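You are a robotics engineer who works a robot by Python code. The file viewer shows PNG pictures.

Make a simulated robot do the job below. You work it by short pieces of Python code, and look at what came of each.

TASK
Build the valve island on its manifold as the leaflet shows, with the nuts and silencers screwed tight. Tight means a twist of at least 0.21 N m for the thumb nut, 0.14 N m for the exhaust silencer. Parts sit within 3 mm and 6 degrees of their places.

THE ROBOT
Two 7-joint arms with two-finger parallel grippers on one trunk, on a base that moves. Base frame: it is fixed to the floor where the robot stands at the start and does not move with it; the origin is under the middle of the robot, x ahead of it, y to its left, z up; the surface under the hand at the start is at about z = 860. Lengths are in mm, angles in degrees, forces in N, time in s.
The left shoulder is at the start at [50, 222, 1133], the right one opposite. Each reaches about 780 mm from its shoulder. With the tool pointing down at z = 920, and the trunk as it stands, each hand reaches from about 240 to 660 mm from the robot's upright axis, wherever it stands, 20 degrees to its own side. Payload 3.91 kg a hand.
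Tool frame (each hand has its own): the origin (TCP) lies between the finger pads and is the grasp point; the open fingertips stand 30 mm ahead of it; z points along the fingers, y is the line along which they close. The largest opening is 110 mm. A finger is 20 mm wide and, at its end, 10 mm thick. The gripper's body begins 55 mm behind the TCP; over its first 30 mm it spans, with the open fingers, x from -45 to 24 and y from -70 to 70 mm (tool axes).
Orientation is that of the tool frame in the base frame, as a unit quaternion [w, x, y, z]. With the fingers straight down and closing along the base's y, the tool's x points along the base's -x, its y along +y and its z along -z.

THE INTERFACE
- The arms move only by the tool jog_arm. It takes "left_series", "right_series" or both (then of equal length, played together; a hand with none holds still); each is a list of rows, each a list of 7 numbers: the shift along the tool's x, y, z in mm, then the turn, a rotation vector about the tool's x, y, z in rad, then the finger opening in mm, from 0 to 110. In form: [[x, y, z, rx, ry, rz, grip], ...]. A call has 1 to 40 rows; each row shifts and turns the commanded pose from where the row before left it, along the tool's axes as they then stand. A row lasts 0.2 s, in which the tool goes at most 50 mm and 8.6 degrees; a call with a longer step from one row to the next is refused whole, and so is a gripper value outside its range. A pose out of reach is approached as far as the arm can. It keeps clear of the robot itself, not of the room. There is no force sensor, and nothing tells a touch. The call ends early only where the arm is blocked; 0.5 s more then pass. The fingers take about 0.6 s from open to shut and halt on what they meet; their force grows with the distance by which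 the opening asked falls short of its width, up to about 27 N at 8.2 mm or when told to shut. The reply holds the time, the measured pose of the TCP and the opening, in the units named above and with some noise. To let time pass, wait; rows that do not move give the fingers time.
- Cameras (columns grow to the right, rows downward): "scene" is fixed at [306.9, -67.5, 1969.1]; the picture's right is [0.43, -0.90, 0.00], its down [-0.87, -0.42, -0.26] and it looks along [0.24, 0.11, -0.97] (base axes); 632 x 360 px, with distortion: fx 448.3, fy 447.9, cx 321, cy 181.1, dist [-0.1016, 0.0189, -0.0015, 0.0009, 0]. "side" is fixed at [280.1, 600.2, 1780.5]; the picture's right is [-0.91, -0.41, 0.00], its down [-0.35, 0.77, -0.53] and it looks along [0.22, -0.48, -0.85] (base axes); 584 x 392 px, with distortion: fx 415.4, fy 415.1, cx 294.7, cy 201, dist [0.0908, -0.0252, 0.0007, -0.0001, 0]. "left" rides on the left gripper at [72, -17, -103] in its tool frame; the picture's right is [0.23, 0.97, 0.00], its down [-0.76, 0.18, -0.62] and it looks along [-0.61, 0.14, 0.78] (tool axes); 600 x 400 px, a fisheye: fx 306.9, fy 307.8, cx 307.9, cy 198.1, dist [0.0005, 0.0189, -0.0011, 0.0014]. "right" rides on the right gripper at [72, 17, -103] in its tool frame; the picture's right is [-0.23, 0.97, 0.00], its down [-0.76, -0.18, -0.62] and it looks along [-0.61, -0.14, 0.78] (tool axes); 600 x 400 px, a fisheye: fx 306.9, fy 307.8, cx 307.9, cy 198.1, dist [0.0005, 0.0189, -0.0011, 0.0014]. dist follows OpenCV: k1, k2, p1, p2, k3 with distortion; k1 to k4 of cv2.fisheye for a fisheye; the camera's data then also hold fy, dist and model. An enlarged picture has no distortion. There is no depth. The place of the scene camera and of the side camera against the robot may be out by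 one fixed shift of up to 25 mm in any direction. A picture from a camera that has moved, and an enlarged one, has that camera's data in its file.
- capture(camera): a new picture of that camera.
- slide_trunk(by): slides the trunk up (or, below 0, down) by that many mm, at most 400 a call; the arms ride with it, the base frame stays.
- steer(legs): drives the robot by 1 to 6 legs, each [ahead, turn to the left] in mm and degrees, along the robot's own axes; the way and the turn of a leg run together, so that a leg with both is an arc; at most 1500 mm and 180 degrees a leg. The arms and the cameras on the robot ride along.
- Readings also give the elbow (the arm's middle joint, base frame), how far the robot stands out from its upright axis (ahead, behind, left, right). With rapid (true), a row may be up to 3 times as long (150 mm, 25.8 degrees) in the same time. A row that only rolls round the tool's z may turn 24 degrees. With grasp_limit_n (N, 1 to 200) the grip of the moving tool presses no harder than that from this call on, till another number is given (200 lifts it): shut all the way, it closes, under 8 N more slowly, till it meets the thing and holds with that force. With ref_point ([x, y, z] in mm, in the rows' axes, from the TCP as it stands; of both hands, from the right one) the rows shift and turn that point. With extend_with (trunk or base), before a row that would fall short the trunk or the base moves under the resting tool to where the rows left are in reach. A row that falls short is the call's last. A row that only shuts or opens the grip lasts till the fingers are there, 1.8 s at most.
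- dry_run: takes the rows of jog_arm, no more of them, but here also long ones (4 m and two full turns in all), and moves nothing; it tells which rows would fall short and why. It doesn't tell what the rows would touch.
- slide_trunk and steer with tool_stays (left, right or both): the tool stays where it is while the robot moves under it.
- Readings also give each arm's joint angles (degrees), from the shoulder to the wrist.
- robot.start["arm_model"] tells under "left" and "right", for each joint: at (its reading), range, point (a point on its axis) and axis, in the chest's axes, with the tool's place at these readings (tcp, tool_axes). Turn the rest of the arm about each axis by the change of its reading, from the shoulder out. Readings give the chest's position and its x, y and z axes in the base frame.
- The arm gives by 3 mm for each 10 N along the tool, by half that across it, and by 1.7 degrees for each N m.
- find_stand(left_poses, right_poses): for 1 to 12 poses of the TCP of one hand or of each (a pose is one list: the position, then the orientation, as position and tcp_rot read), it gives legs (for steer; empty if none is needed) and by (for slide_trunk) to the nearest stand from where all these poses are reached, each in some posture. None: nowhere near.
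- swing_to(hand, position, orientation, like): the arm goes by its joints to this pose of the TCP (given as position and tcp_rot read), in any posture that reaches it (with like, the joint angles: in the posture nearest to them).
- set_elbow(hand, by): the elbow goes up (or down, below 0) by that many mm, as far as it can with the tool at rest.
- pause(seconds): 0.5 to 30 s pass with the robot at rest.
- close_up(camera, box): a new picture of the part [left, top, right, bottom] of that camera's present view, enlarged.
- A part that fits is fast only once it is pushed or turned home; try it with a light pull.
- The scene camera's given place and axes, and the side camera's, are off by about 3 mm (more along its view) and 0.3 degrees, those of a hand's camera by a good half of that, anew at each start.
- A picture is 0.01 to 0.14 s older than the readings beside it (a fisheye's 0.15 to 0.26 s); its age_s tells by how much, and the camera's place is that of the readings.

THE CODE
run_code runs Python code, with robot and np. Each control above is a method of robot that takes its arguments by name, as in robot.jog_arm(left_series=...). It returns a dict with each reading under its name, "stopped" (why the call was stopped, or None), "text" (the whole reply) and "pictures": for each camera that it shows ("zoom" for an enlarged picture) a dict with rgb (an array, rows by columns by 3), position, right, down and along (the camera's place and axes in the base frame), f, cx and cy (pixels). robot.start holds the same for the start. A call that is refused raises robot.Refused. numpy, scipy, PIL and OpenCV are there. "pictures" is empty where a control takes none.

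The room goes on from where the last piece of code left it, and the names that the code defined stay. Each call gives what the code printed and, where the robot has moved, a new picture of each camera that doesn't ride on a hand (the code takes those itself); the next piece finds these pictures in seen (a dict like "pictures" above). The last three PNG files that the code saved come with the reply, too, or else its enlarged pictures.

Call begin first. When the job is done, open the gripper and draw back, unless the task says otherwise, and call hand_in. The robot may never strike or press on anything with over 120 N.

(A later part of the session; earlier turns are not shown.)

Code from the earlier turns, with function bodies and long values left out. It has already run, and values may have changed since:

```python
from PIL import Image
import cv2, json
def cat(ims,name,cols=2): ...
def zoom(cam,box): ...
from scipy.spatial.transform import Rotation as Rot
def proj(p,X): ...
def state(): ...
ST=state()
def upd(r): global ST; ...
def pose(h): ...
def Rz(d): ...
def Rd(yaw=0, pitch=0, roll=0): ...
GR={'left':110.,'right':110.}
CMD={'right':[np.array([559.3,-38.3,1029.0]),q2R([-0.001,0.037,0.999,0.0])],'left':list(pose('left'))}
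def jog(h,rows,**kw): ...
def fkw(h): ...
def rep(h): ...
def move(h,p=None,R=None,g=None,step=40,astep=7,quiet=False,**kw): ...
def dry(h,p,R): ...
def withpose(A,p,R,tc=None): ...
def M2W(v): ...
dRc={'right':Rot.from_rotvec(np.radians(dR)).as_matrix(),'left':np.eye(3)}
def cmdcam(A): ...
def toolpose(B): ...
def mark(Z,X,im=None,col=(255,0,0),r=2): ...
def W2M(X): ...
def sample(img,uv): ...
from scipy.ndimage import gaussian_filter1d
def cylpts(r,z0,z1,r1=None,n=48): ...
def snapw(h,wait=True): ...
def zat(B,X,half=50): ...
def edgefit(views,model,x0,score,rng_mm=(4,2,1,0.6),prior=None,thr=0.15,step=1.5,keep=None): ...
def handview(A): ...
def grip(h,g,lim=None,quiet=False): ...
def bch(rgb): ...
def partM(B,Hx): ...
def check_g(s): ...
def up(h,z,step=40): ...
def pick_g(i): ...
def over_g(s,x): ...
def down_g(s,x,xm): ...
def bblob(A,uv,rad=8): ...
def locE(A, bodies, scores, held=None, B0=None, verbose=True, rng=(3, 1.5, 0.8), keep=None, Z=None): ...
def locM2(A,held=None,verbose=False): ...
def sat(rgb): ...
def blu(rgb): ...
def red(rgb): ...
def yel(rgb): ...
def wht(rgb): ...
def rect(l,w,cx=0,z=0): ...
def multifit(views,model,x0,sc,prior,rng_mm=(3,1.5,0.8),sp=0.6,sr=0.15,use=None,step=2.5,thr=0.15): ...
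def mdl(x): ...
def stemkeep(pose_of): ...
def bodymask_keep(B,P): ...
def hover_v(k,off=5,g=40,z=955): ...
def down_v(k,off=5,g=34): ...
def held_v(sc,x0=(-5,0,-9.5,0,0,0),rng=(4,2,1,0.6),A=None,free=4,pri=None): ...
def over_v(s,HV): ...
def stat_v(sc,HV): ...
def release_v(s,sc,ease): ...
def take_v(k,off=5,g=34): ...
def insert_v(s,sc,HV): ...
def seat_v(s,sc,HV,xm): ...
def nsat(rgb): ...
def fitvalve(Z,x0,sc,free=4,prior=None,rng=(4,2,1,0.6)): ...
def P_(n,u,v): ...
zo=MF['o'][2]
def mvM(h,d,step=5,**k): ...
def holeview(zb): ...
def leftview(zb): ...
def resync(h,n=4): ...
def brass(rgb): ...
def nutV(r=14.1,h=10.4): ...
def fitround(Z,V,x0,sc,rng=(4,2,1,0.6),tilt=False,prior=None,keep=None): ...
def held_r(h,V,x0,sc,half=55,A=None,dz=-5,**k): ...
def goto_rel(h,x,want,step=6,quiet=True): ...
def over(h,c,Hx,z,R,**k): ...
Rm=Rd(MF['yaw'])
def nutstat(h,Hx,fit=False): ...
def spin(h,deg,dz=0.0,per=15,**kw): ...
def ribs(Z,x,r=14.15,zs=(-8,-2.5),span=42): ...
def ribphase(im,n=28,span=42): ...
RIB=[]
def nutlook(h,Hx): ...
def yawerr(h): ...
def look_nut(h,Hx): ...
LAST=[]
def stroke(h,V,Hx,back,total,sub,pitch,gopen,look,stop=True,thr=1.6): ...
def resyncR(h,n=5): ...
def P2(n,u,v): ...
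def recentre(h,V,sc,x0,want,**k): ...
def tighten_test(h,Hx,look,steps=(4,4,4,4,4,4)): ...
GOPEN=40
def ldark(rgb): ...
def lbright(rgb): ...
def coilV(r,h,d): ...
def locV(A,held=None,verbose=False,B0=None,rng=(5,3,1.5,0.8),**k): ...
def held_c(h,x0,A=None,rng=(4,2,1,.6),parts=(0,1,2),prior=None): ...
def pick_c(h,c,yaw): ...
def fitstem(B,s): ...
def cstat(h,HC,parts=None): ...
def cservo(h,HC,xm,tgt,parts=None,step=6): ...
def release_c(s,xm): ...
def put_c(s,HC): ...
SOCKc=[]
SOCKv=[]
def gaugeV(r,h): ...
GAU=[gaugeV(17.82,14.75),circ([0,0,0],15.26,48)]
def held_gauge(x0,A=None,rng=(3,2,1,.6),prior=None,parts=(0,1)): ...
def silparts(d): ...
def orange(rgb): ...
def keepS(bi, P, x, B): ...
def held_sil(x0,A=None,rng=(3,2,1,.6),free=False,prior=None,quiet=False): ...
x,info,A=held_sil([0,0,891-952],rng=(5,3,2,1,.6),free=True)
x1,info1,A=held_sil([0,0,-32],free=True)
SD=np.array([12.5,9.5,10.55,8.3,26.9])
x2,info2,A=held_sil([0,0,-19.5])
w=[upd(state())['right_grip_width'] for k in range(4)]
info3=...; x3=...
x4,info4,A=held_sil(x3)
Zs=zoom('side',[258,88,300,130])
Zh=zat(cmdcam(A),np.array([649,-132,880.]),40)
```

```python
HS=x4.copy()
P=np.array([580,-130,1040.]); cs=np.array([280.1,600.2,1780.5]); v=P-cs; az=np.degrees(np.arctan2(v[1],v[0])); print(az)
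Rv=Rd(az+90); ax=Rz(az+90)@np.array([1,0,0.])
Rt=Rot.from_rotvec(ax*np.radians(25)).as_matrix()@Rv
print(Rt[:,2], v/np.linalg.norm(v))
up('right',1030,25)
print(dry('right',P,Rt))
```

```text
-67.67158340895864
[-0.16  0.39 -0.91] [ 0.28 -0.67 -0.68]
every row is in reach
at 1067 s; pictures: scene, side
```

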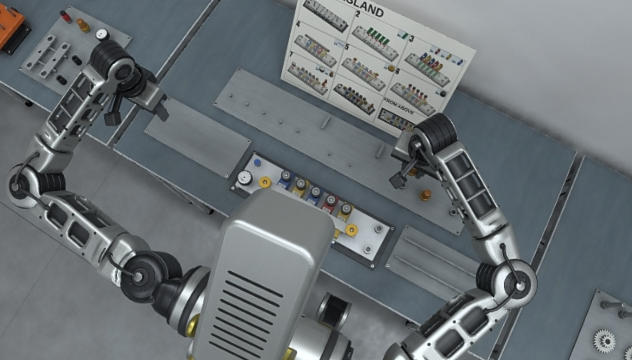

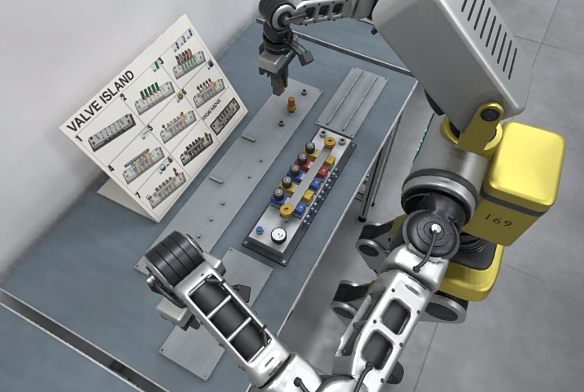

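```python
Rt=Rot.from_rotvec(ax*np.radians(35)).as_matrix()@Rv
print(dry('right',P,Rt))
move('right',P,Rt)
S=robot.capture(camera='side')['pictures']['side']
uv=proj(S,(P+Rt[:,2]*20)[None])[0]; print(uv)
Zs=zoom('side',[uv[0]-30,uv[1]-20,uv[0]+30,uv[1]+20])
Image.fromarray(Zs['rgb']).resize((Zs['rgb'].shape[1]*2,Zs['rgb'].shape[0]*2),Image.BICUBIC).save('a.png'); print(Zs['f'],Zs['rgb'].shape)
```

```text
every row is in reach
r cmd [ 580. -130. 1040.] ypr 22.3 -0.0 35.0 d [ 0.6 -0.3 -1.9] fk [-0.85  0.12 -2.19] dr [-0.16  0.16  0.1 ] g 23.5 q [  79   46  -63   98  -65   92 -147] cz 1135.1
[306.21  97.69]
4062.1 (391, 584, 3)
at 1068 s; pictures: scene, side, a.png
```

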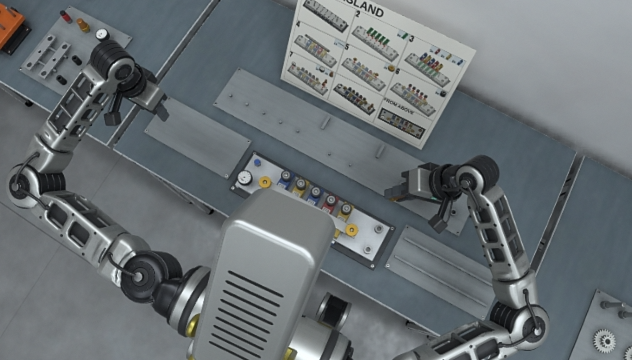

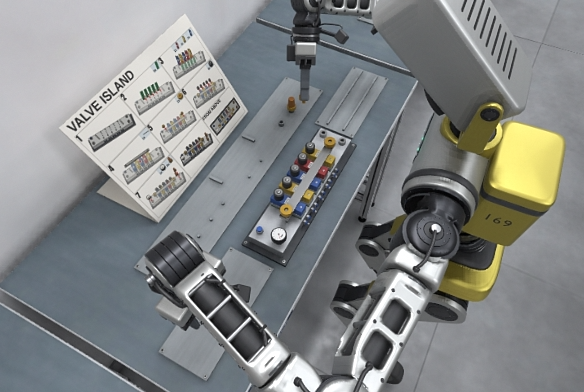

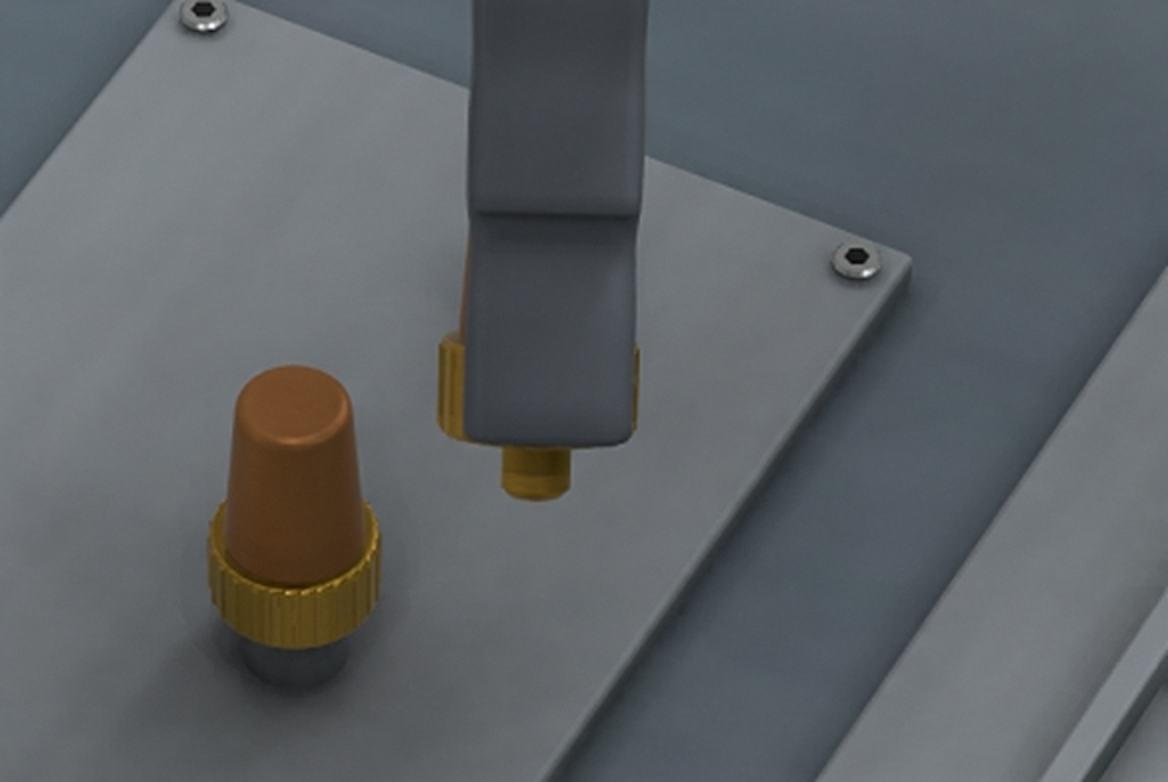

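```python
SD=SD*1.012
move('right',P,Rm,quiet=True)
HS,info,A=held_sil([1.3,.5,-21])
SILALL=[cylpts(13,-10,0),cylpts(11,0,28,8.6)]
print(SOCKv,SOCKc)
c=M2W(np.array([28.2,-167.8,0]))
over('right',c,HS,1030,Rm,quiet=True); over('right',c,HS,zo+80,Rm,step=15)
xm,A,B=cstat('right',HS,SILALL)
Z=zat(B,M2W(np.array([28.2,-167.8,10])),40); Z2=zat(B,M2W(np.array([-27.5,-167.75,10])),40)
def ovl(Z,c):
    P_=np.r_[cylpts(10,10,10,n=36)[:36],cylpts(4.5,10,10,n=24)[:24]]+np.r_[c[:2],0]
    return mark(Z,M2W(P_),Z['rgb'].copy(),(255,0,0),1)[::-1,::-1]
cat([A['rgb'][::-1,::-1],ovl(Z,SOCKv[1]),ovl(Z2,SOCKv[0])],'a.png',3)
```

```text
silencer in hand [  1.2    0.24 -21.02] 39 0.043 sd [0.13 0.05 0.2 ]
[array([ -27.49, -167.75,   10.5 ]), array([  28.24, -167.82,   10.5 ])] [array([ 461.76, -119.88,  905.55]), array([ 518.25, -123.6 ,  905.87])]
r cmd [ 516.86 -122.09  977.08] ypr -3.6 -0.0 0.0 d [-1.86  0.89  0.62] fk [-1.46 -0.09  0.5 ] dr [-0.23  0.01  0.51] g 23.5 q [ 90  40 -82 121 -87  97 -96] cz 1133.6
  part [  25.66 -167.17   55.99] tcp vis-cmd [-2.51  0.81 -2.99] read dz -1.9 105 0.22
at 1073 s; pictures: scene, side, a.png
```

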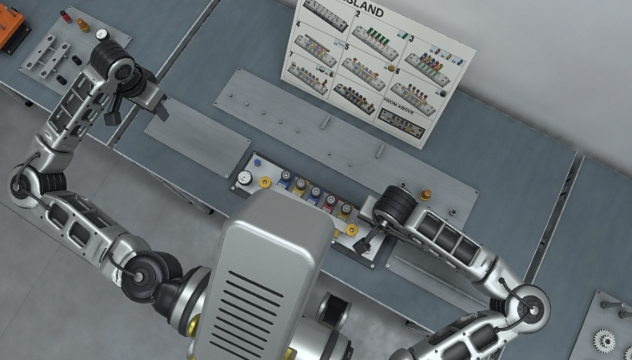

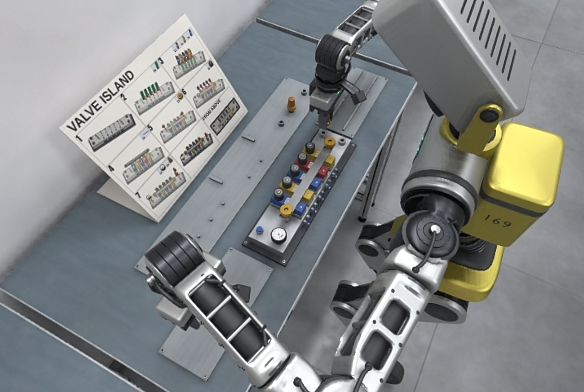

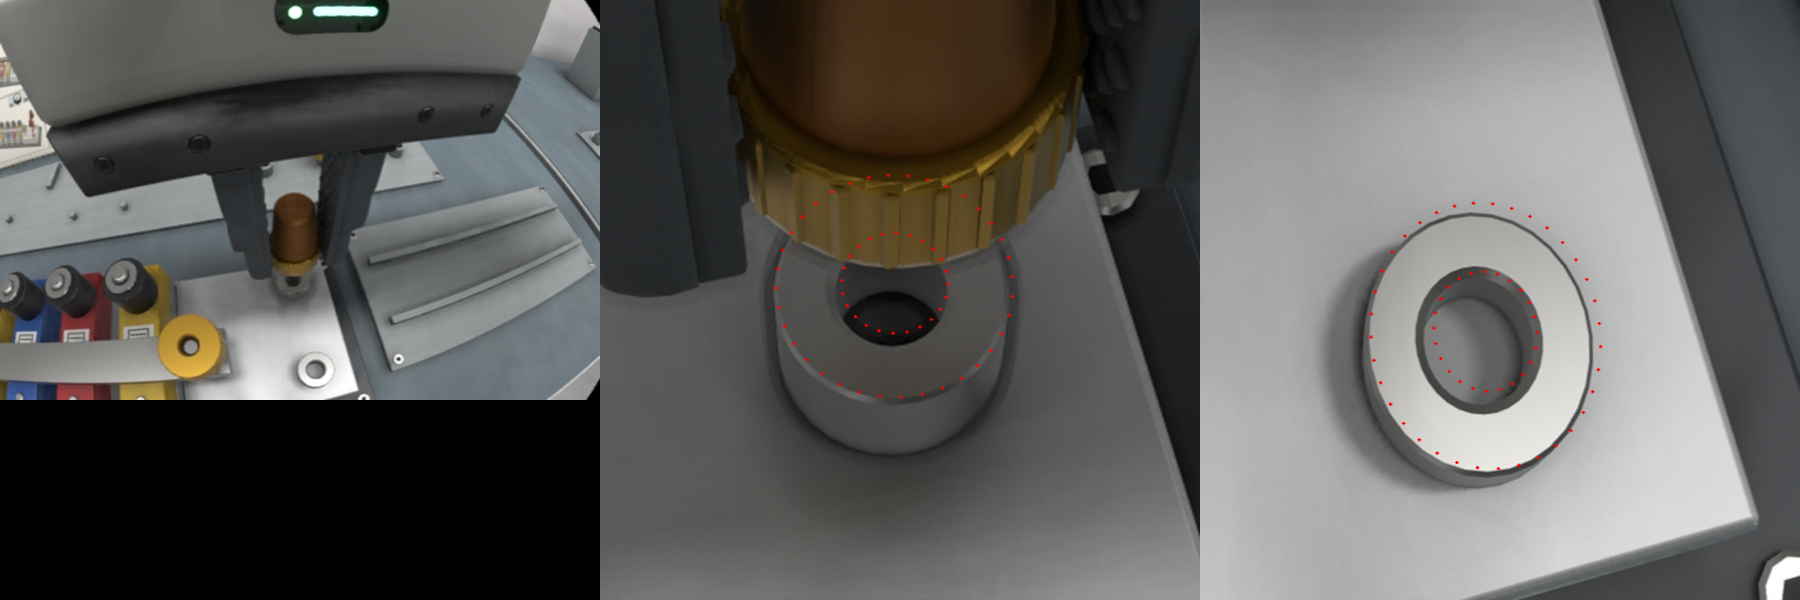

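```python
TS=np.array([28.0,-167.6])
xm,A,B=cservo('right',HS,xm,np.r_[TS,42],SILALL,step=4)
xm,A,B=cservo('right',HS,xm,np.r_[TS,35],SILALL,step=2)
xm,A,B=cservo('right',HS,xm,np.r_[TS,31],SILALL,step=1.5)
Z=zat(B,M2W(np.array([28.2,-167.8,10])),40); Z2=zat(B,M2W(np.array([-27.5,-167.75,10])),40)
Zs=zoom('side',[305,120,350,165])
cat([ovl(Z,TS),ovl(Z2,[-28,-167.6]),Zs['rgb']],'a.png',3)
```

```text
part [  29.82 -168.08   41.9 ] tcp vis-cmd [-0.72  0.21 -3.08] read dz -0.5 84 0.23
  part [  28.1  -166.9    35.56] tcp vis-cmd [-0.57  0.9  -2.52] read dz 0.9 80 0.19
  part [  28.84 -167.68   30.9 ] tcp vis-cmd [ 0.26  0.76 -2.62] read dz 0.5 72 0.15
at 1078 s; pictures: scene, side, a.png
```

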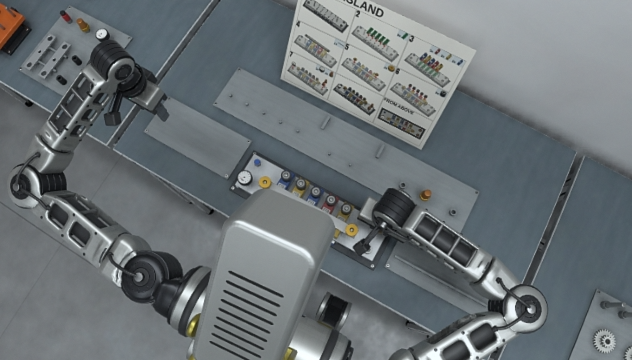

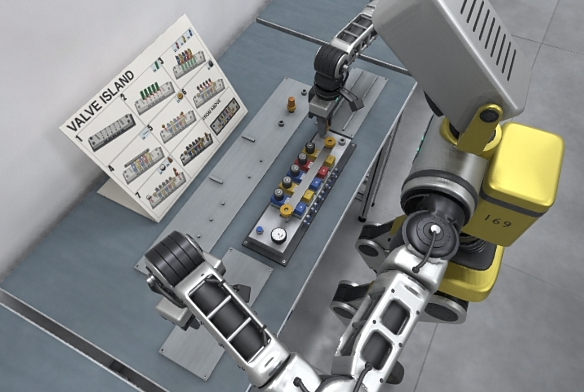

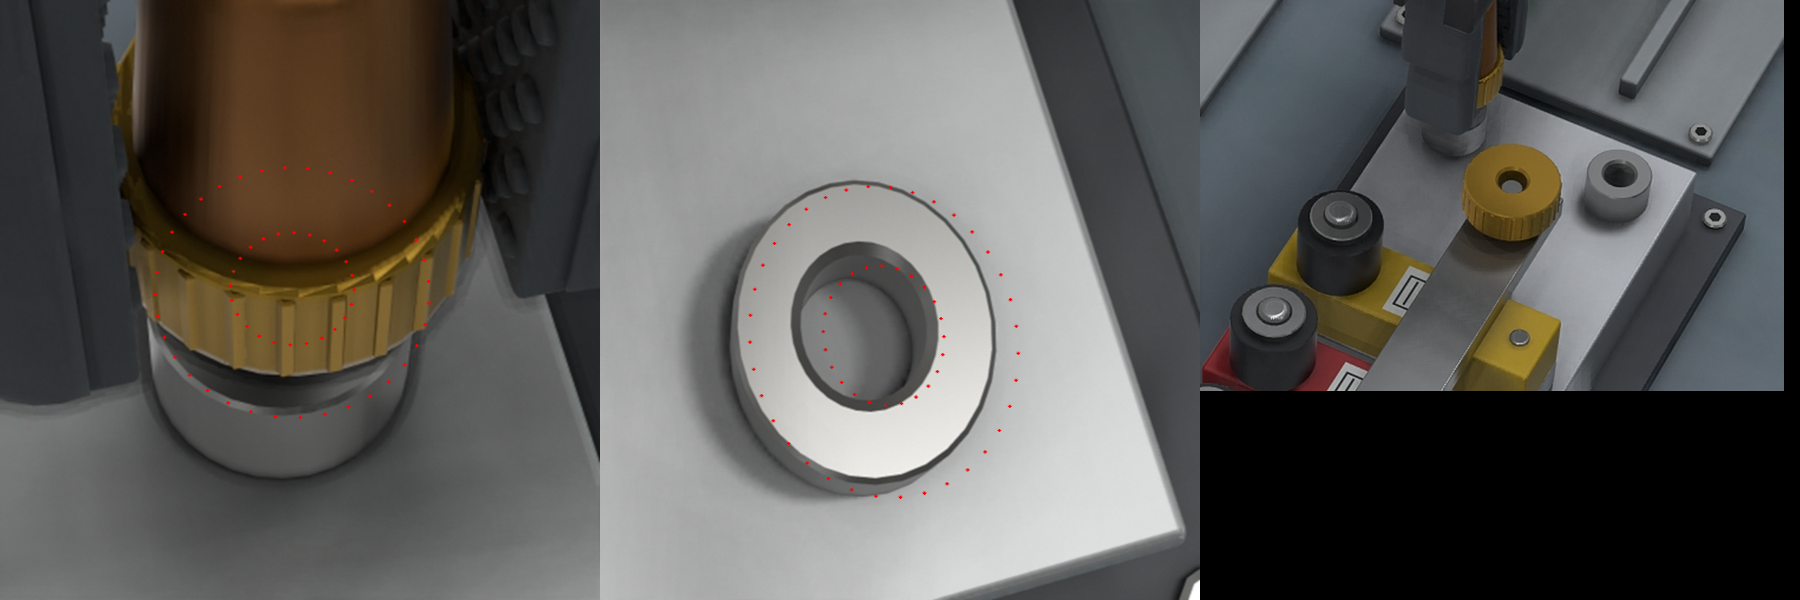

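```python
SK=[np.array([-28.0,-167.6,0]),np.array([28.0,-167.6,0])]
def locS(A,B0,use=(0,1),held=None,rng=(2.5,1.5,.8,.5),zprior=1.5,open_=(0,)):
    p0,Rr=toolpose(B0); bodies=[];scs=[];tags=[]; views=[]
    for i in use:
        if i in open_: bodies+=[cylpts(5.5,10,10.01)+SK[i],cylpts(9.55,10,10.01)+SK[i]]; scs+=[ldark,lbright]; tags+=['in','out']
        else: bodies+=[cylpts(10,0,9.6)+SK[i]]; scs+=[lbright]; tags+=['sil']
        views.append(zat(B0,M2W(SK[i]+[0,0,8]),40))
    Wb=[M2W(V) for V in bodies]; H=handview(A)
    def kp(bi,P,x,Bv):
        Q=W2M(P+x)
        ok=np.ones(len(P),bool)
        if tags[bi]=='sil': ok&=(Q[:,2]<3)
        return ok
    x,info=edgefit(views,lambda y:[V-y for V in Wb],np.zeros(3),scs,rng,prior=[3,3,zprior],keep=kp,step=0.8,thr=0.06)
    Bn=withpose(A,p0+x,Rr); Bn['info']=info; info['x']=x; return Bn
Bs=locS(A,B); print(Bs['info']['x'],Bs['info']['n'],Bs['info']['med'],Bs['info']['sd']); print(partM(Bs,np.r_[HS,0,0,0]))
cat(Bs['info']['ims'],'a.png')
```

```text
[-1.07 -1.06  0.66] 120 0.03779517536823802 [0.03 0.03 0.24]
[  27.85 -168.81   31.56    0.07   -0.02   -0.03]
at 1078 s; pictures: a.png
```

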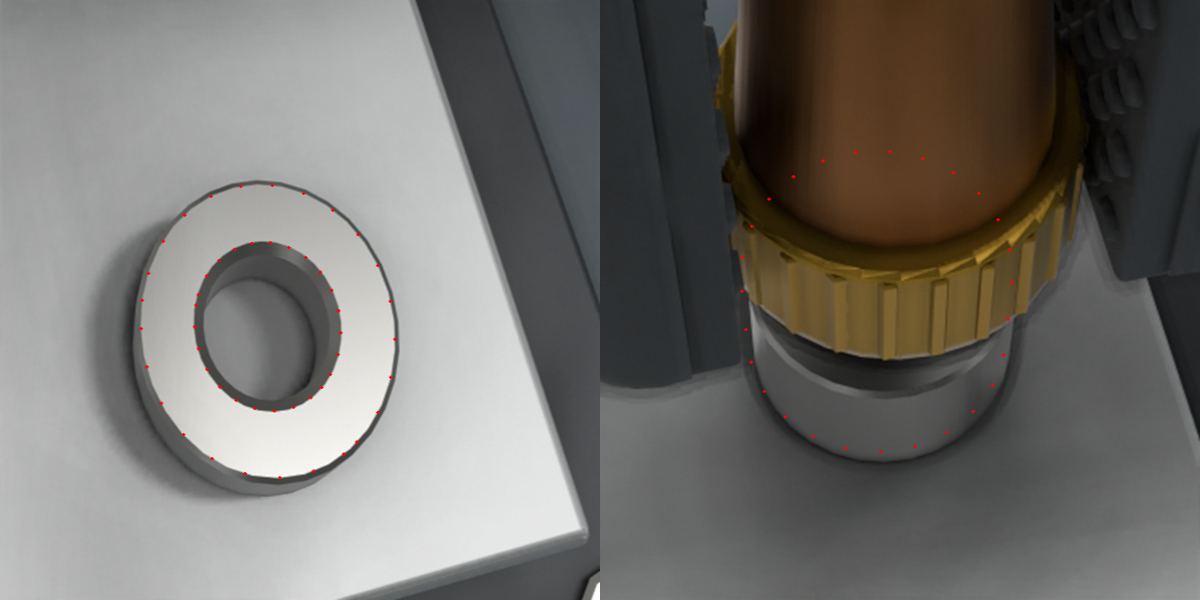

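```python
def sstat(h,HS,open_=(0,),use=(0,1),B0=None):
    A=snapw(h)
    B0=withpose(A,A['cmd'][0]+OFFS,dRc[h]@A['cmd'][1]) if B0 is None else B0
    B=locS(A,B0,use=use,open_=open_); xm=partM(B,np.r_[HS[:3],0,0,0])[:3]; d=toolpose(B)[0]-CMD[h][0]
    OFFS[:]=d
    print('  part',xm,'vis-cmd',d,'read dz %.1f'%(pose(h)[0][2]-CMD[h][0][2]),'fk dz %.1f'%(fkw(h)[0][2]-CMD[h][0][2]),B['info']['n'],round(B['info']['med'],3)); return xm,A,B
OFFS=toolpose(Bs)[0]-CMD['right'][0]
TS=np.array([27.6,-168.0])
xm=partM(Bs,np.r_[HS,0,0,0])[:3]
mvM('right',np.r_[TS,29.5]-xm,1.0,quiet=True); xm,A,B=sstat('right',HS)
print(held_sil(HS,A)[0]-HS)
cat(B['info']['ims'],'a.png')
```

```text
part [  27.31 -167.9    28.61] vis-cmd [-1.08 -0.19 -2.85] read dz -1.0 fk dz -0.2 114 0.031
silencer in hand [  1.29   0.19 -21.17] 40 0.027 sd [0.12 0.05 0.18]
[ 0.09 -0.05 -0.15]
at 1079 s; pictures: scene, side, a.png
```

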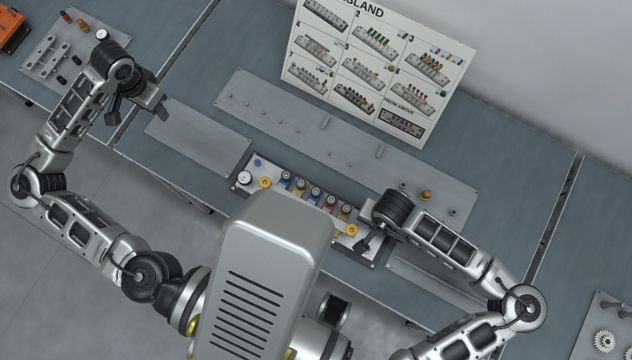

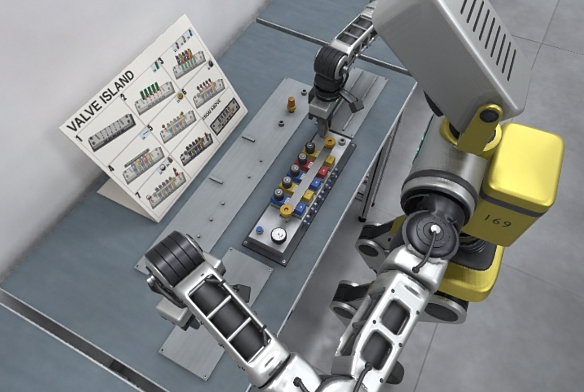

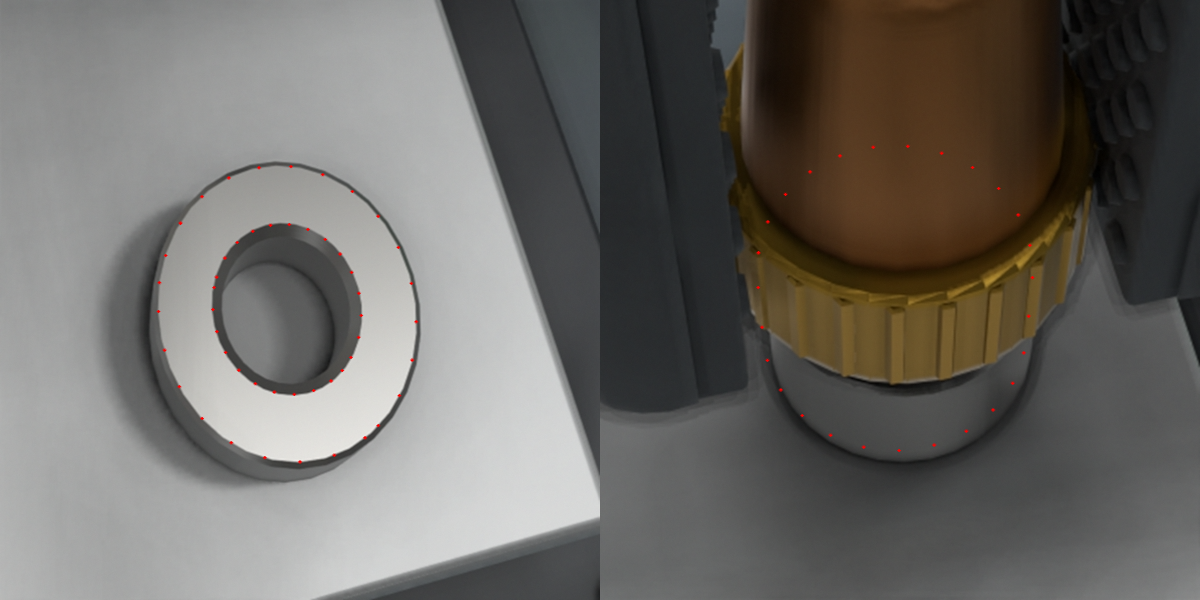

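```python
for k in range(6):
    mvM('right',[0,0,-1.5],0.75,quiet=True); xm,A,B=sstat('right',HS)
    x=held_sil(HS,A,quiet=True)[0]; print('     slip',x-HS)
    if OFFS[2]>-0.3: break
Zs=zoom('side',[305,120,350,165])
cat(B['info']['ims']+[Zs['rgb']],'a.png',3)
```

```text
part [  27.58 -168.35   27.27] vis-cmd [-0.84 -0.66 -2.69] read dz -0.5 fk dz -0.3 114 0.028
     slip [ 0.1  -0.04 -0.15]
  part [  27.44 -168.37   25.72] vis-cmd [-0.98 -0.68 -2.74] read dz 1.2 fk dz 0.3 112 0.025
     slip [ 0.08 -0.03 -0.13]
  part [  27.67 -168.28   25.28] vis-cmd [-0.75 -0.6  -1.68] read dz 2.5 fk dz 1.8 110 0.024
     slip [ 0.09 -0.04 -0.14]
  part [  28.36 -168.29   23.21] vis-cmd [-0.06 -0.65 -2.25] read dz -0.3 fk dz 1.2 110 0.025
     slip [-0.01 -0.04  0.06]
  part [  28.36 -168.24   23.33] vis-cmd [-0.05 -0.6  -0.63] read dz 1.2 fk dz 2.7 111 0.027
     slip [-0.02 -0.05  0.08]
  part [  28.37 -168.24   23.3 ] vis-cmd [-0.05 -0.6   0.84] read dz 2.7 fk dz 4.3 110 0.026
     slip [-0.05 -0.04  0.14]
at 1086 s; pictures: scene, side, a.png
```

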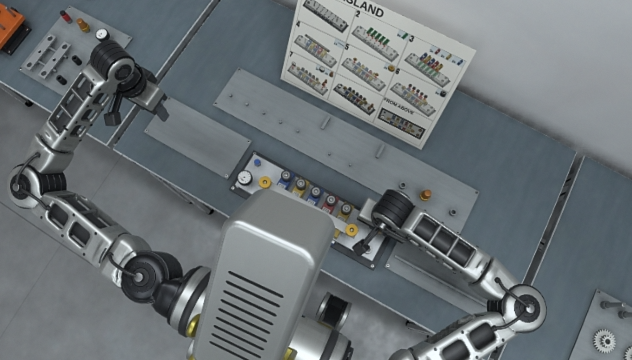

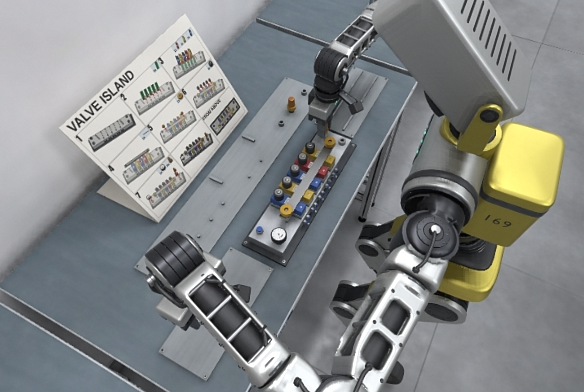

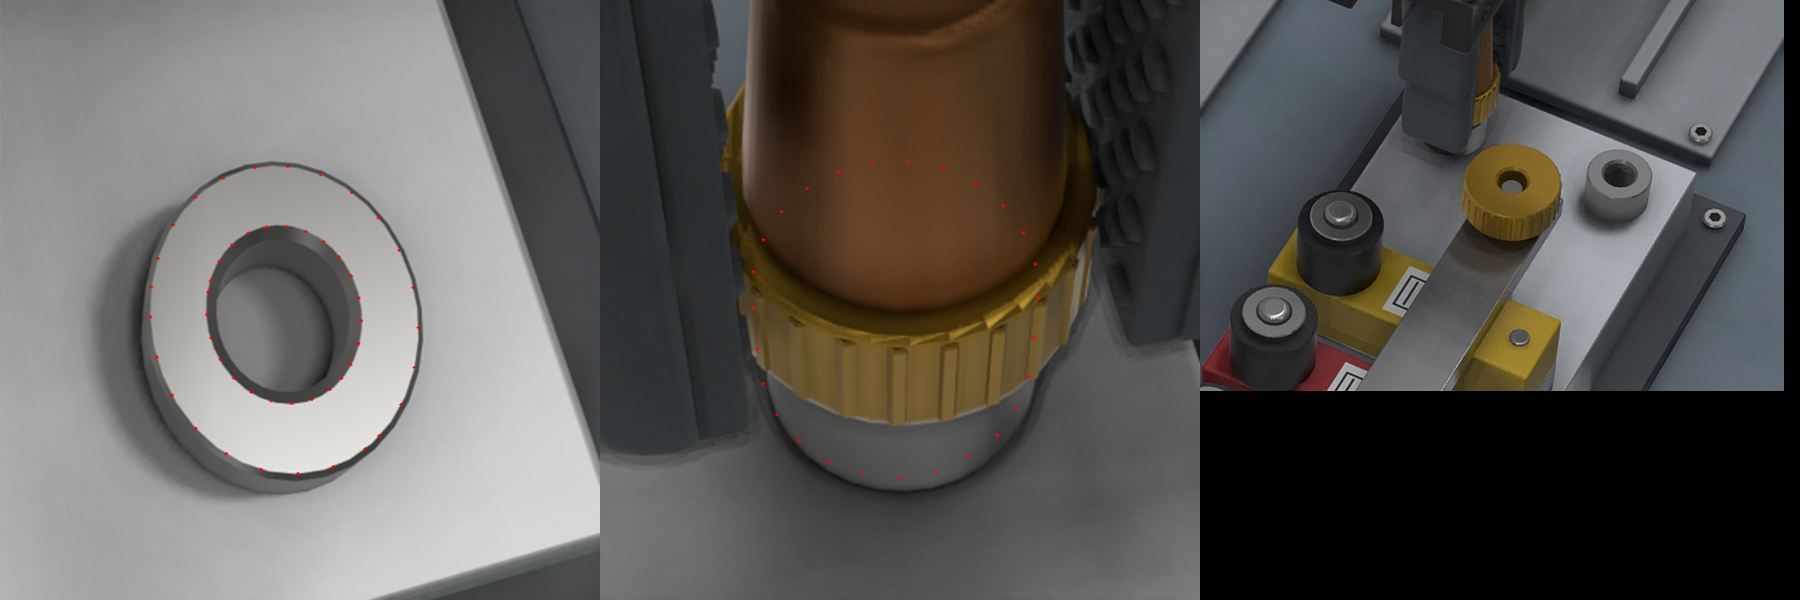

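```python
def spin_e(h,deg,dz,e,per=15):
    n=int(np.ceil(abs(deg)/per)); th=np.radians(deg/n); et=np.array([-e[0],e[1],0.]); s=et-Rot.from_rotvec([0,0,th]).apply(et)
    return jog(h,[[float(s[0]),float(s[1]),float(-dz/n),0,0,float(th),GR[h]]]*n)
NR=24
def look_sil(h,Hx):
    x,info,A=held_sil(Hx,quiet=True); im=ribs(info['Z'],x,r=12.55,zs=(-8,-2.5)); RIB.append(im); ph=ribphase(im,NR); LAST.append(info['ims'][0]); global XS; XS=x
    print('   x',x,'phase %.2f'%ph,'z %.1f'%fkw(h)[0][2],'dz %.1f'%(fkw(h)[0][2]-CMD[h][0][2]),'yawerr %.2f'%yawerr(h),'j7',ST[h+'_joint angles'][6],'g',ST[h+'_grip_width']); return ph
RIB=[];LAST=[]
mvM('right',[0.7,-0.1,1.2],1,quiet=True)
ph0=look_sil('right',HS)
g=RIB[0].mean(2).mean(0); g=g/gaussian_filter1d(g,40); e=np.abs(gaussian_filter1d(g,1.5,order=1)); a=np.radians(np.arange(-42,42.01,0.25)); w=np.hanning(len(a))
print([(n,round(float(np.abs(((e-e.mean())*w*np.exp(1j*n*a)).sum())),3)) for n in range(20,31)])
for k in range(4):
    spin_e('right',30,-1.25*30/360,[1.0,0]); ph=look_sil('right',HS)
    if abs((ph-ph0+7.5)%15-7.5)>1.6: print('slip'); break
cat([cv2.resize(np.nan_to_num(r).astype(np.uint8),(1000,60)) for r in RIB],'a.png',1)
```

```text
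x [  1.16   0.2  -20.88] phase -1.79 z 944.4 dz 2.7 yawerr 0.39 j7 -96.6 g 23.5
[(20, 0.629), (21, 0.758), (22, 0.862), (23, 0.931), (24, 0.961), (25, 0.949), (26, 0.899), (27, 0.818), (28, 0.717), (29, 0.608), (30, 0.503)]
   x [  1.15   0.25 -20.86] phase -1.69 z 943.8 dz 2.1 yawerr 0.61 j7 -66.8 g 23.5
   x [  1.2    0.29 -20.86] phase -1.20 z 943.3 dz 1.7 yawerr 0.42 j7 -36.5 g 23.5
   x [  1.17   0.29 -20.8 ] phase -1.51 z 943.7 dz 2.2 yawerr 0.52 j7 -6.9 g 23.5
   x [  1.15   0.28 -20.8 ] phase -1.32 z 943.1 dz 1.8 yawerr 0.22 j7 23.1 g 23.5
at 1092 s; pictures: scene, side, a.png
```

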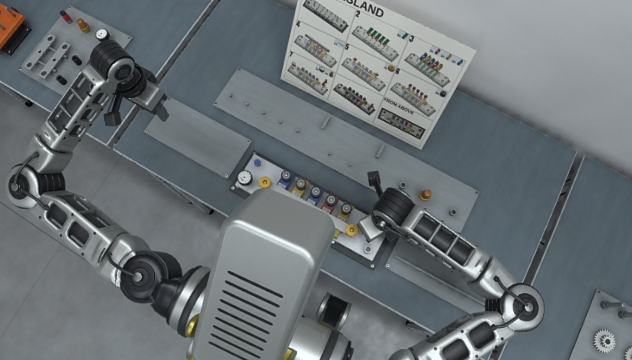

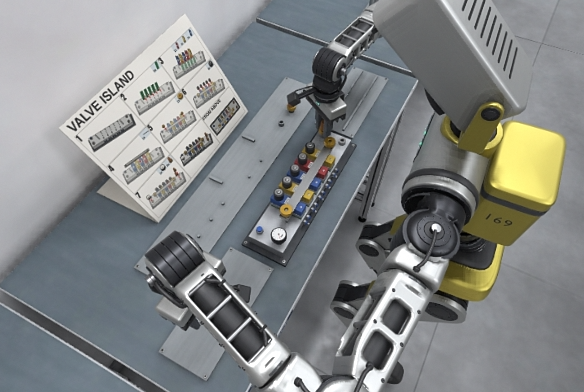

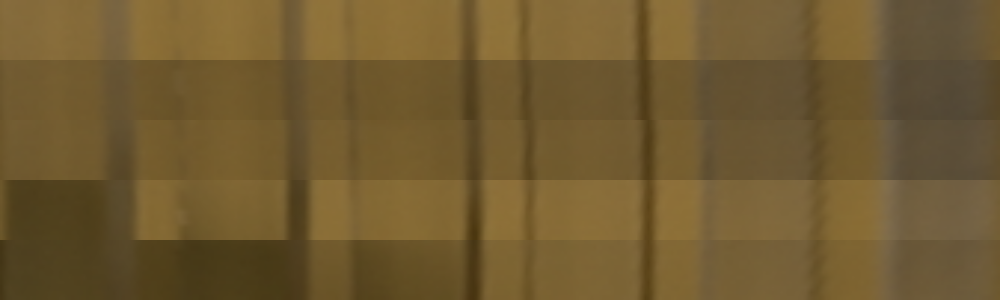

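```python
ph0=ph; TOT=120
for k in range(4):
    spin_e('right',34,-1.25*34/360,[1.0,0]); TOT+=34; ph=look_sil('right',HS)
    if abs((ph-ph0+7.5)%15-7.5)>1.6: print('slip'); break
rep('right')
Zs=zoom('side',[305,120,350,165])
cat([LAST[-1],Zs['rgb']],'a.png')
```

```text
x [  1.21   0.29 -20.94] phase -0.58 z 943.4 dz 2.2 yawerr 0.33 j7 56.8 g 23.5
   x [  1.27   0.23 -21.11] phase -0.89 z 943.6 dz 2.5 yawerr 0.35 j7 90.7 g 23.5
   x [  1.35   0.21 -21.24] phase -1.58 z 942.9 dz 1.9 yawerr 0.21 j7 124.9 g 23.5
   x [  1.46   0.17 -21.47] phase -1.28 z 942.6 dz 1.7 yawerr 0.48 j7 158.7 g 23.5
r cmd [ 518.91 -123.13  940.87] ypr 100.4 -0.0 0.0 d [-0.01 -1.07  1.23] fk [ 1.14 -1.79  1.7 ] dr [-0.4  -0.12  0.48] g 23.5 q [ 82  41 -82 121 -94  96 159] cz 1133.8
at 1098 s; pictures: scene, side, a.png
```

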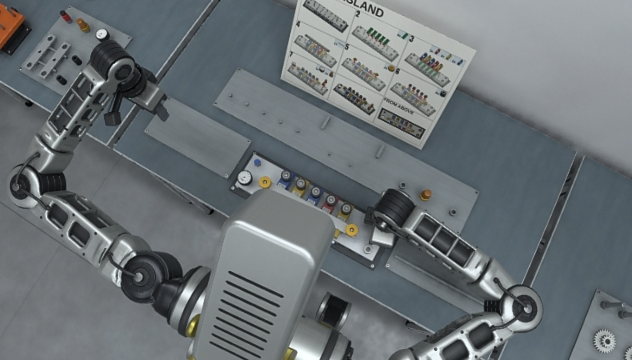

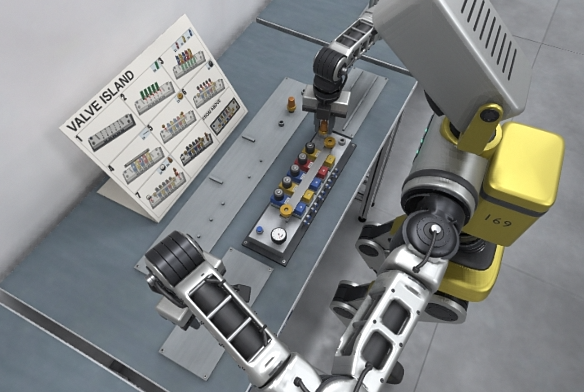

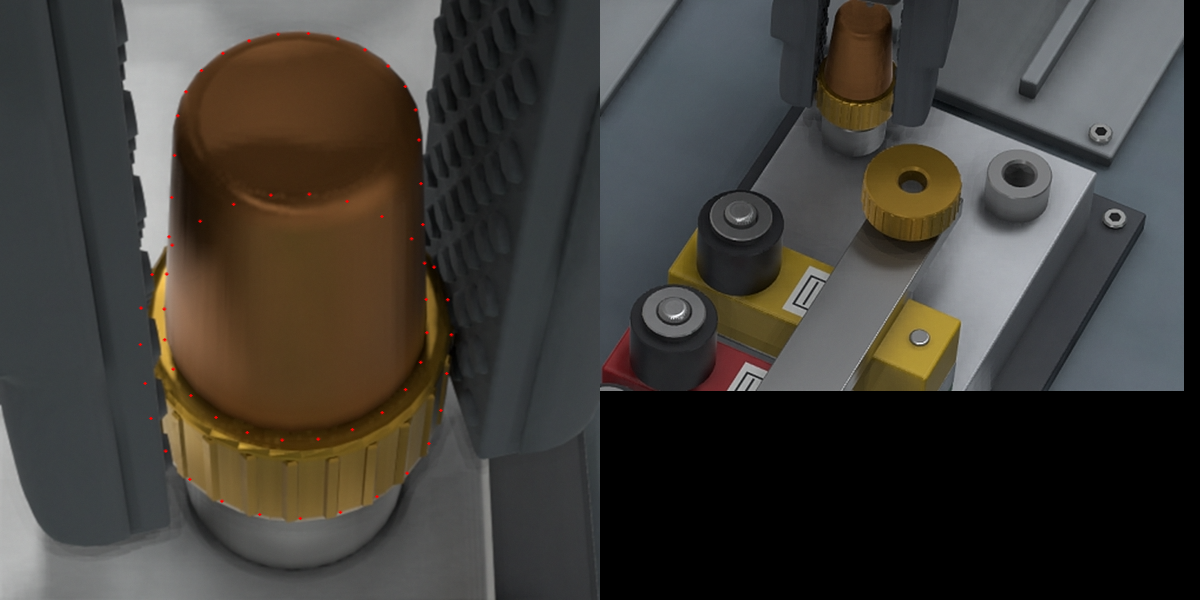

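```python
GOPEN=36
mvM('right',[0,0,1.0],1,quiet=True)
grip('right',GOPEN); x,info,A=held_sil(HS)
spin('right',-256,per=22.5); rep('right')
x,info,A=held_sil([0,0,-21]); xm,A,B=sstat('right',x)
cat(info['ims']+B['info']['ims'],'a.png',3)
```

```text
grip 35.6
silencer in hand [  0.83  -0.4  -20.21] 104 0.061 sd [0.1  0.04 0.15]
r cmd [ 518.91 -123.13  941.87] ypr -3.6 -0.0 0.0 d [-0.21 -0.97 -0.97] fk [-1.48 -0.98 -0.89] dr [-0.23  0.01  0.39] g 35.6 q [ 86  41 -87 121 -92  92 -97] cz 1136.0
silencer in hand [  0.18   0.79 -19.19] 103 0.049 sd [0.1  0.03 0.15]
  part [  28.37 -168.06   23.14] vis-cmd [-0.92  0.15 -2.47] read dz 0.1 fk dz 0.1 126 0.044
at 1103 s; pictures: scene, side, a.png
```

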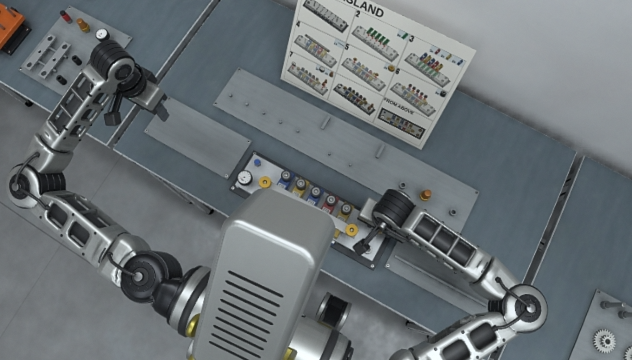

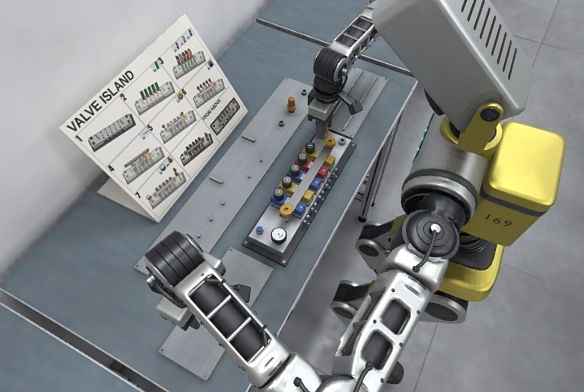

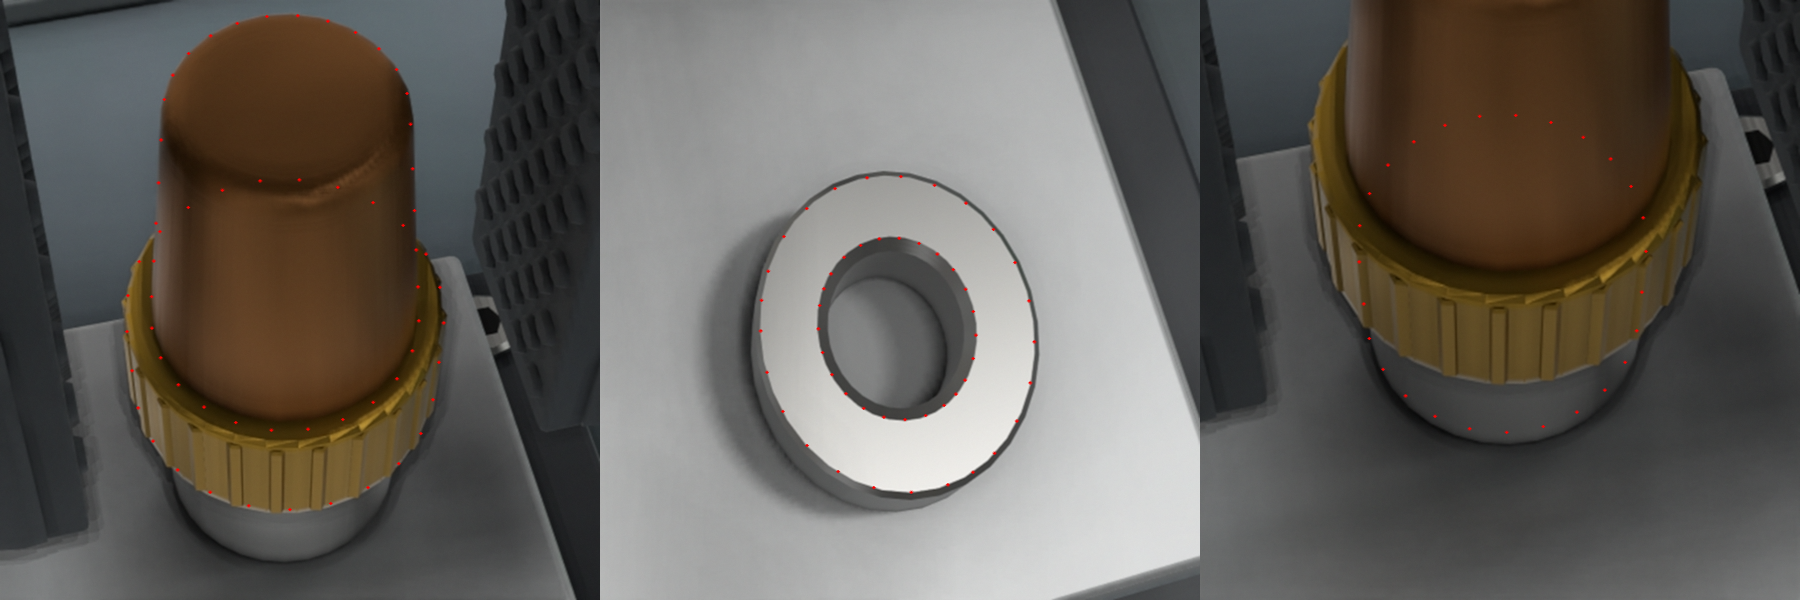

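```python
def gapS(Z,x):
    c=Z['position']-x[:3]; a0=np.arctan2(c[1],c[0]); a=a0+np.radians(np.linspace(-18,18,37)); zz=np.arange(-32,-4,0.05)
    AA,ZZ=np.meshgrid(a,zz); out=[]
    for r in (12.4,10.0):
        P=np.c_[r*np.cos(AA.ravel()),r*np.sin(AA.ravel()),ZZ.ravel()]+x[:3]; uv=proj(Z,P).reshape(AA.shape+(2,))
        if r>11:
            p=np.nan_to_num(np.nanmean(sample(orange(Z['rgb']),uv),1)); g=gaussian_filter1d(p,4,order=1); g[(zz<-13)|(zz>-6)]=0; out.append(zz[g.argmax()])
        else:
            p=np.nan_to_num(np.nanmean(sample(lbright(Z['rgb']),uv),1)); g=gaussian_filter1d(p,4,order=1); g[(zz<-28)|(zz>out[0]-7.5)]=0; out.append(zz[g.argmax()])
    return out[0]-out[1]
def look_sil(h,Hx):
    x,info,A=held_sil(Hx,quiet=True); im=ribs(info['Z'],x,r=12.55,zs=(-8,-2.5)); RIB.append(im); ph=ribphase(im,NR); LAST.append(info['ims'][0]); global XS; XS=x
    print('   x',x,'phase %.2f'%ph,'gap %.2f'%gapS(info['Z'],x),'z %.1f'%fkw(h)[0][2],'dz %.1f'%(fkw(h)[0][2]-CMD[h][0][2]),'yawerr %.2f'%yawerr(h),'j7',ST[h+'_joint angles'][6],'g',ST[h+'_grip_width']); return ph
print('gap',gapS(info['Z'],x))
def sstroke(back,n,sub=34,want=(0.2,0.25,-19.5)):
    global TOT
    if back: spin('right',-back,per=22.5)
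    x,info,A=held_sil([0,0,-20]); 
    if np.abs(x[:2]-want[:2]).max()>0.6 or abs(x[2]-want[2])>1.2:
        goto_rel('right',x,want,step=2); x,info,A=held_sil(want)
    grip('right',0,200,quiet=True); ph0=look_sil('right',x); Hx=XS.copy()
    for k in range(n):
        spin('right',sub,-1.25*sub/360); TOT+=sub; ph=look_sil('right',Hx)
        dp=(ph-ph0+7.5)%15-7.5; ph0=ph
        if abs(dp)>1.8: print('   SLIP',round(dp,2),'total',TOT); return True
    print('total',TOT); return False
RIB=[];LAST=[]
sl=sstroke(55,9)
cat([cv2.resize(np.nan_to_num(r).astype(np.uint8),(1000,50)) for r in RIB],'a.png',1)
```

```text
code146:7: RuntimeWarning: Mean of empty slice
  p=np.nan_to_num(np.nanmean(sample(orange(Z['rgb']),uv),1)); g=gaussian_filter1d(p,4,order=1); g[(zz<-13)|(zz>-6)]=0; out.append(zz[g.argmax()])
gap 15.350000000000218
silencer in hand [ -0.43   0.57 -19.14] 103 0.073 sd [0.16 0.05 0.21]
silencer in hand [  0.59   0.19 -19.21] 103 0.081 sd [0.16 0.05 0.2 ]
   x [  0.62   0.16 -19.23] phase 3.01 gap 14.70 z 941.3 dz -0.9 yawerr 0.30 j7 -151.8 g 23.9
   x [  0.67   0.18 -19.31] phase 3.48 gap 14.95 z 941.3 dz -0.8 yawerr 0.09 j7 -117.7 g 23.9
   x [  0.56   0.21 -19.15] phase 3.86 gap 14.85 z 941.2 dz -0.8 yawerr 0.28 j7 -83.8 g 23.9
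   x [  0.47   0.26 -19.  ] phase 4.27 gap 14.85 z 941.1 dz -0.8 yawerr 0.19 j7 -49.7 g 23.9
   x [  0.54   0.22 -19.17] phase 3.50 gap 14.60 z 940.6 dz -1.1 yawerr -0.13 j7 -15.7 g 23.4
   x [  0.44   0.23 -19.06] phase 3.52 gap 14.50 z 941.1 dz -0.5 yawerr 0.35 j7 18.0 g 23.4
   x [  0.5    0.25 -19.22] phase 4.05 gap 14.25 z 940.7 dz -0.9 yawerr 0.15 j7 52.3 g 23.4
code146:9: RuntimeWarning: Mean of empty slice
  p=np.nan_to_num(np.nanmean(sample(lbright(Z['rgb']),uv),1)); g=gaussian_filter1d(p,4,order=1); g[(zz<-28)|(zz>out[0]-7.5)]=0; out.append(zz[g.argmax()])
   x [  0.38   0.26 -19.09] phase 4.21 gap 14.20 z 940.6 dz -0.8 yawerr 0.18 j7 86.1 g 23.4
   x [  0.49   0.25 -19.19] phase 3.34 gap 14.30 z 941.2 dz -0.1 yawerr -0.00 j7 120.1 g 23.4
   x [  0.52   0.26 -19.26] phase 3.82 gap 14.10 z 940.7 dz -0.4 yawerr -0.03 j7 154.1 g 23.4
total 562
at 1120 s; pictures: scene, side, a.png
```

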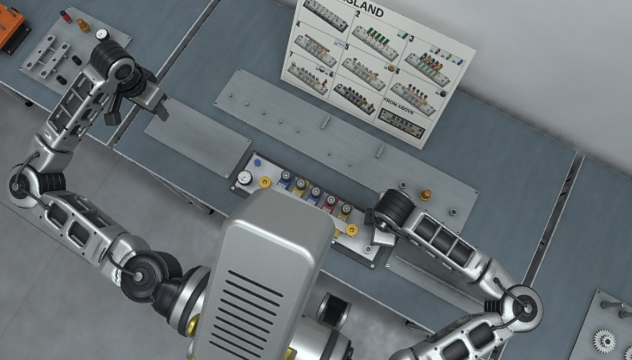

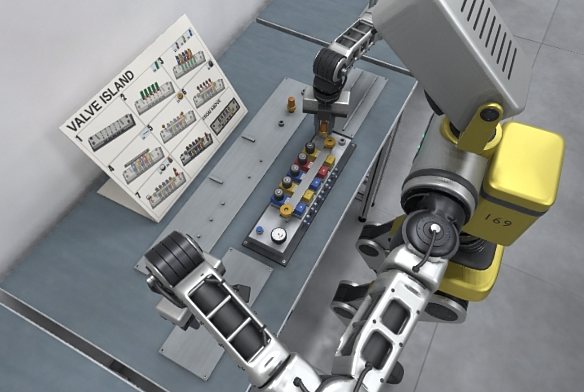

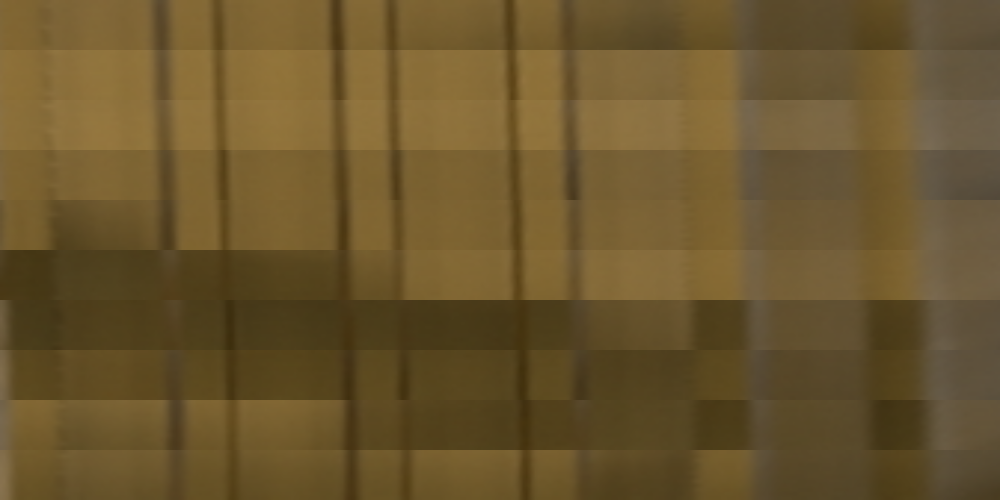

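```python
import warnings; warnings.filterwarnings('ignore')
grip('right',GOPEN,quiet=True); RIB=[];LAST=[]
sl=sstroke(306,9)
cat([cv2.resize(np.nan_to_num(r).astype(np.uint8),(1000,50)) for r in RIB],'a.png',1)
```

```text
silencer in hand [  1.23  -0.15 -20.47] 103 0.059 sd [0.13 0.04 0.17]
silencer in hand [  0.44   0.22 -19.51] 104 0.06 sd [0.12 0.04 0.17]
   x [  0.5    0.12 -19.67] phase -1.69 gap 13.60 z 939.6 dz -0.6 yawerr 0.45 j7 -152.0 g 23.7
   x [  0.35   0.24 -19.31] phase -1.47 gap 14.00 z 939.6 dz -0.5 yawerr 0.09 j7 -117.8 g 23.7
   x [  0.22   0.22 -19.2 ] phase -1.51 gap 13.80 z 939.4 dz -0.6 yawerr 0.28 j7 -83.9 g 23.7
   x [  0.16   0.2  -19.14] phase -1.63 gap 13.70 z 939.7 dz -0.2 yawerr 0.40 j7 -50.1 g 23.7
   x [  0.13   0.16 -19.03] phase -2.36 gap 13.70 z 939.7 dz -0.0 yawerr 0.03 j7 -15.8 g 23.7
   x [  0.09   0.17 -18.96] phase -3.23 gap 13.55 z 939.2 dz -0.4 yawerr 0.20 j7 18.0 g 23.7
   x [  0.16   0.23 -19.09] phase -1.85 gap 13.30 z 939.5 dz -0.0 yawerr 0.26 j7 52.0 g 23.7
   x [  0.22   0.27 -19.24] phase -1.93 gap 13.10 z 939.5 dz 0.1 yawerr 0.53 j7 85.8 g 23.7
   x [  0.31   0.27 -19.37] phase -1.81 gap 13.15 z 939.6 dz 0.3 yawerr 0.47 j7 119.8 g 23.7
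   x [  0.34   0.28 -19.42] phase -1.59 gap 13.00 z 938.0 dz -1.1 yawerr 0.45 j7 153.7 g 23.7
total 868
at 1141 s; pictures: scene, side, a.png
```

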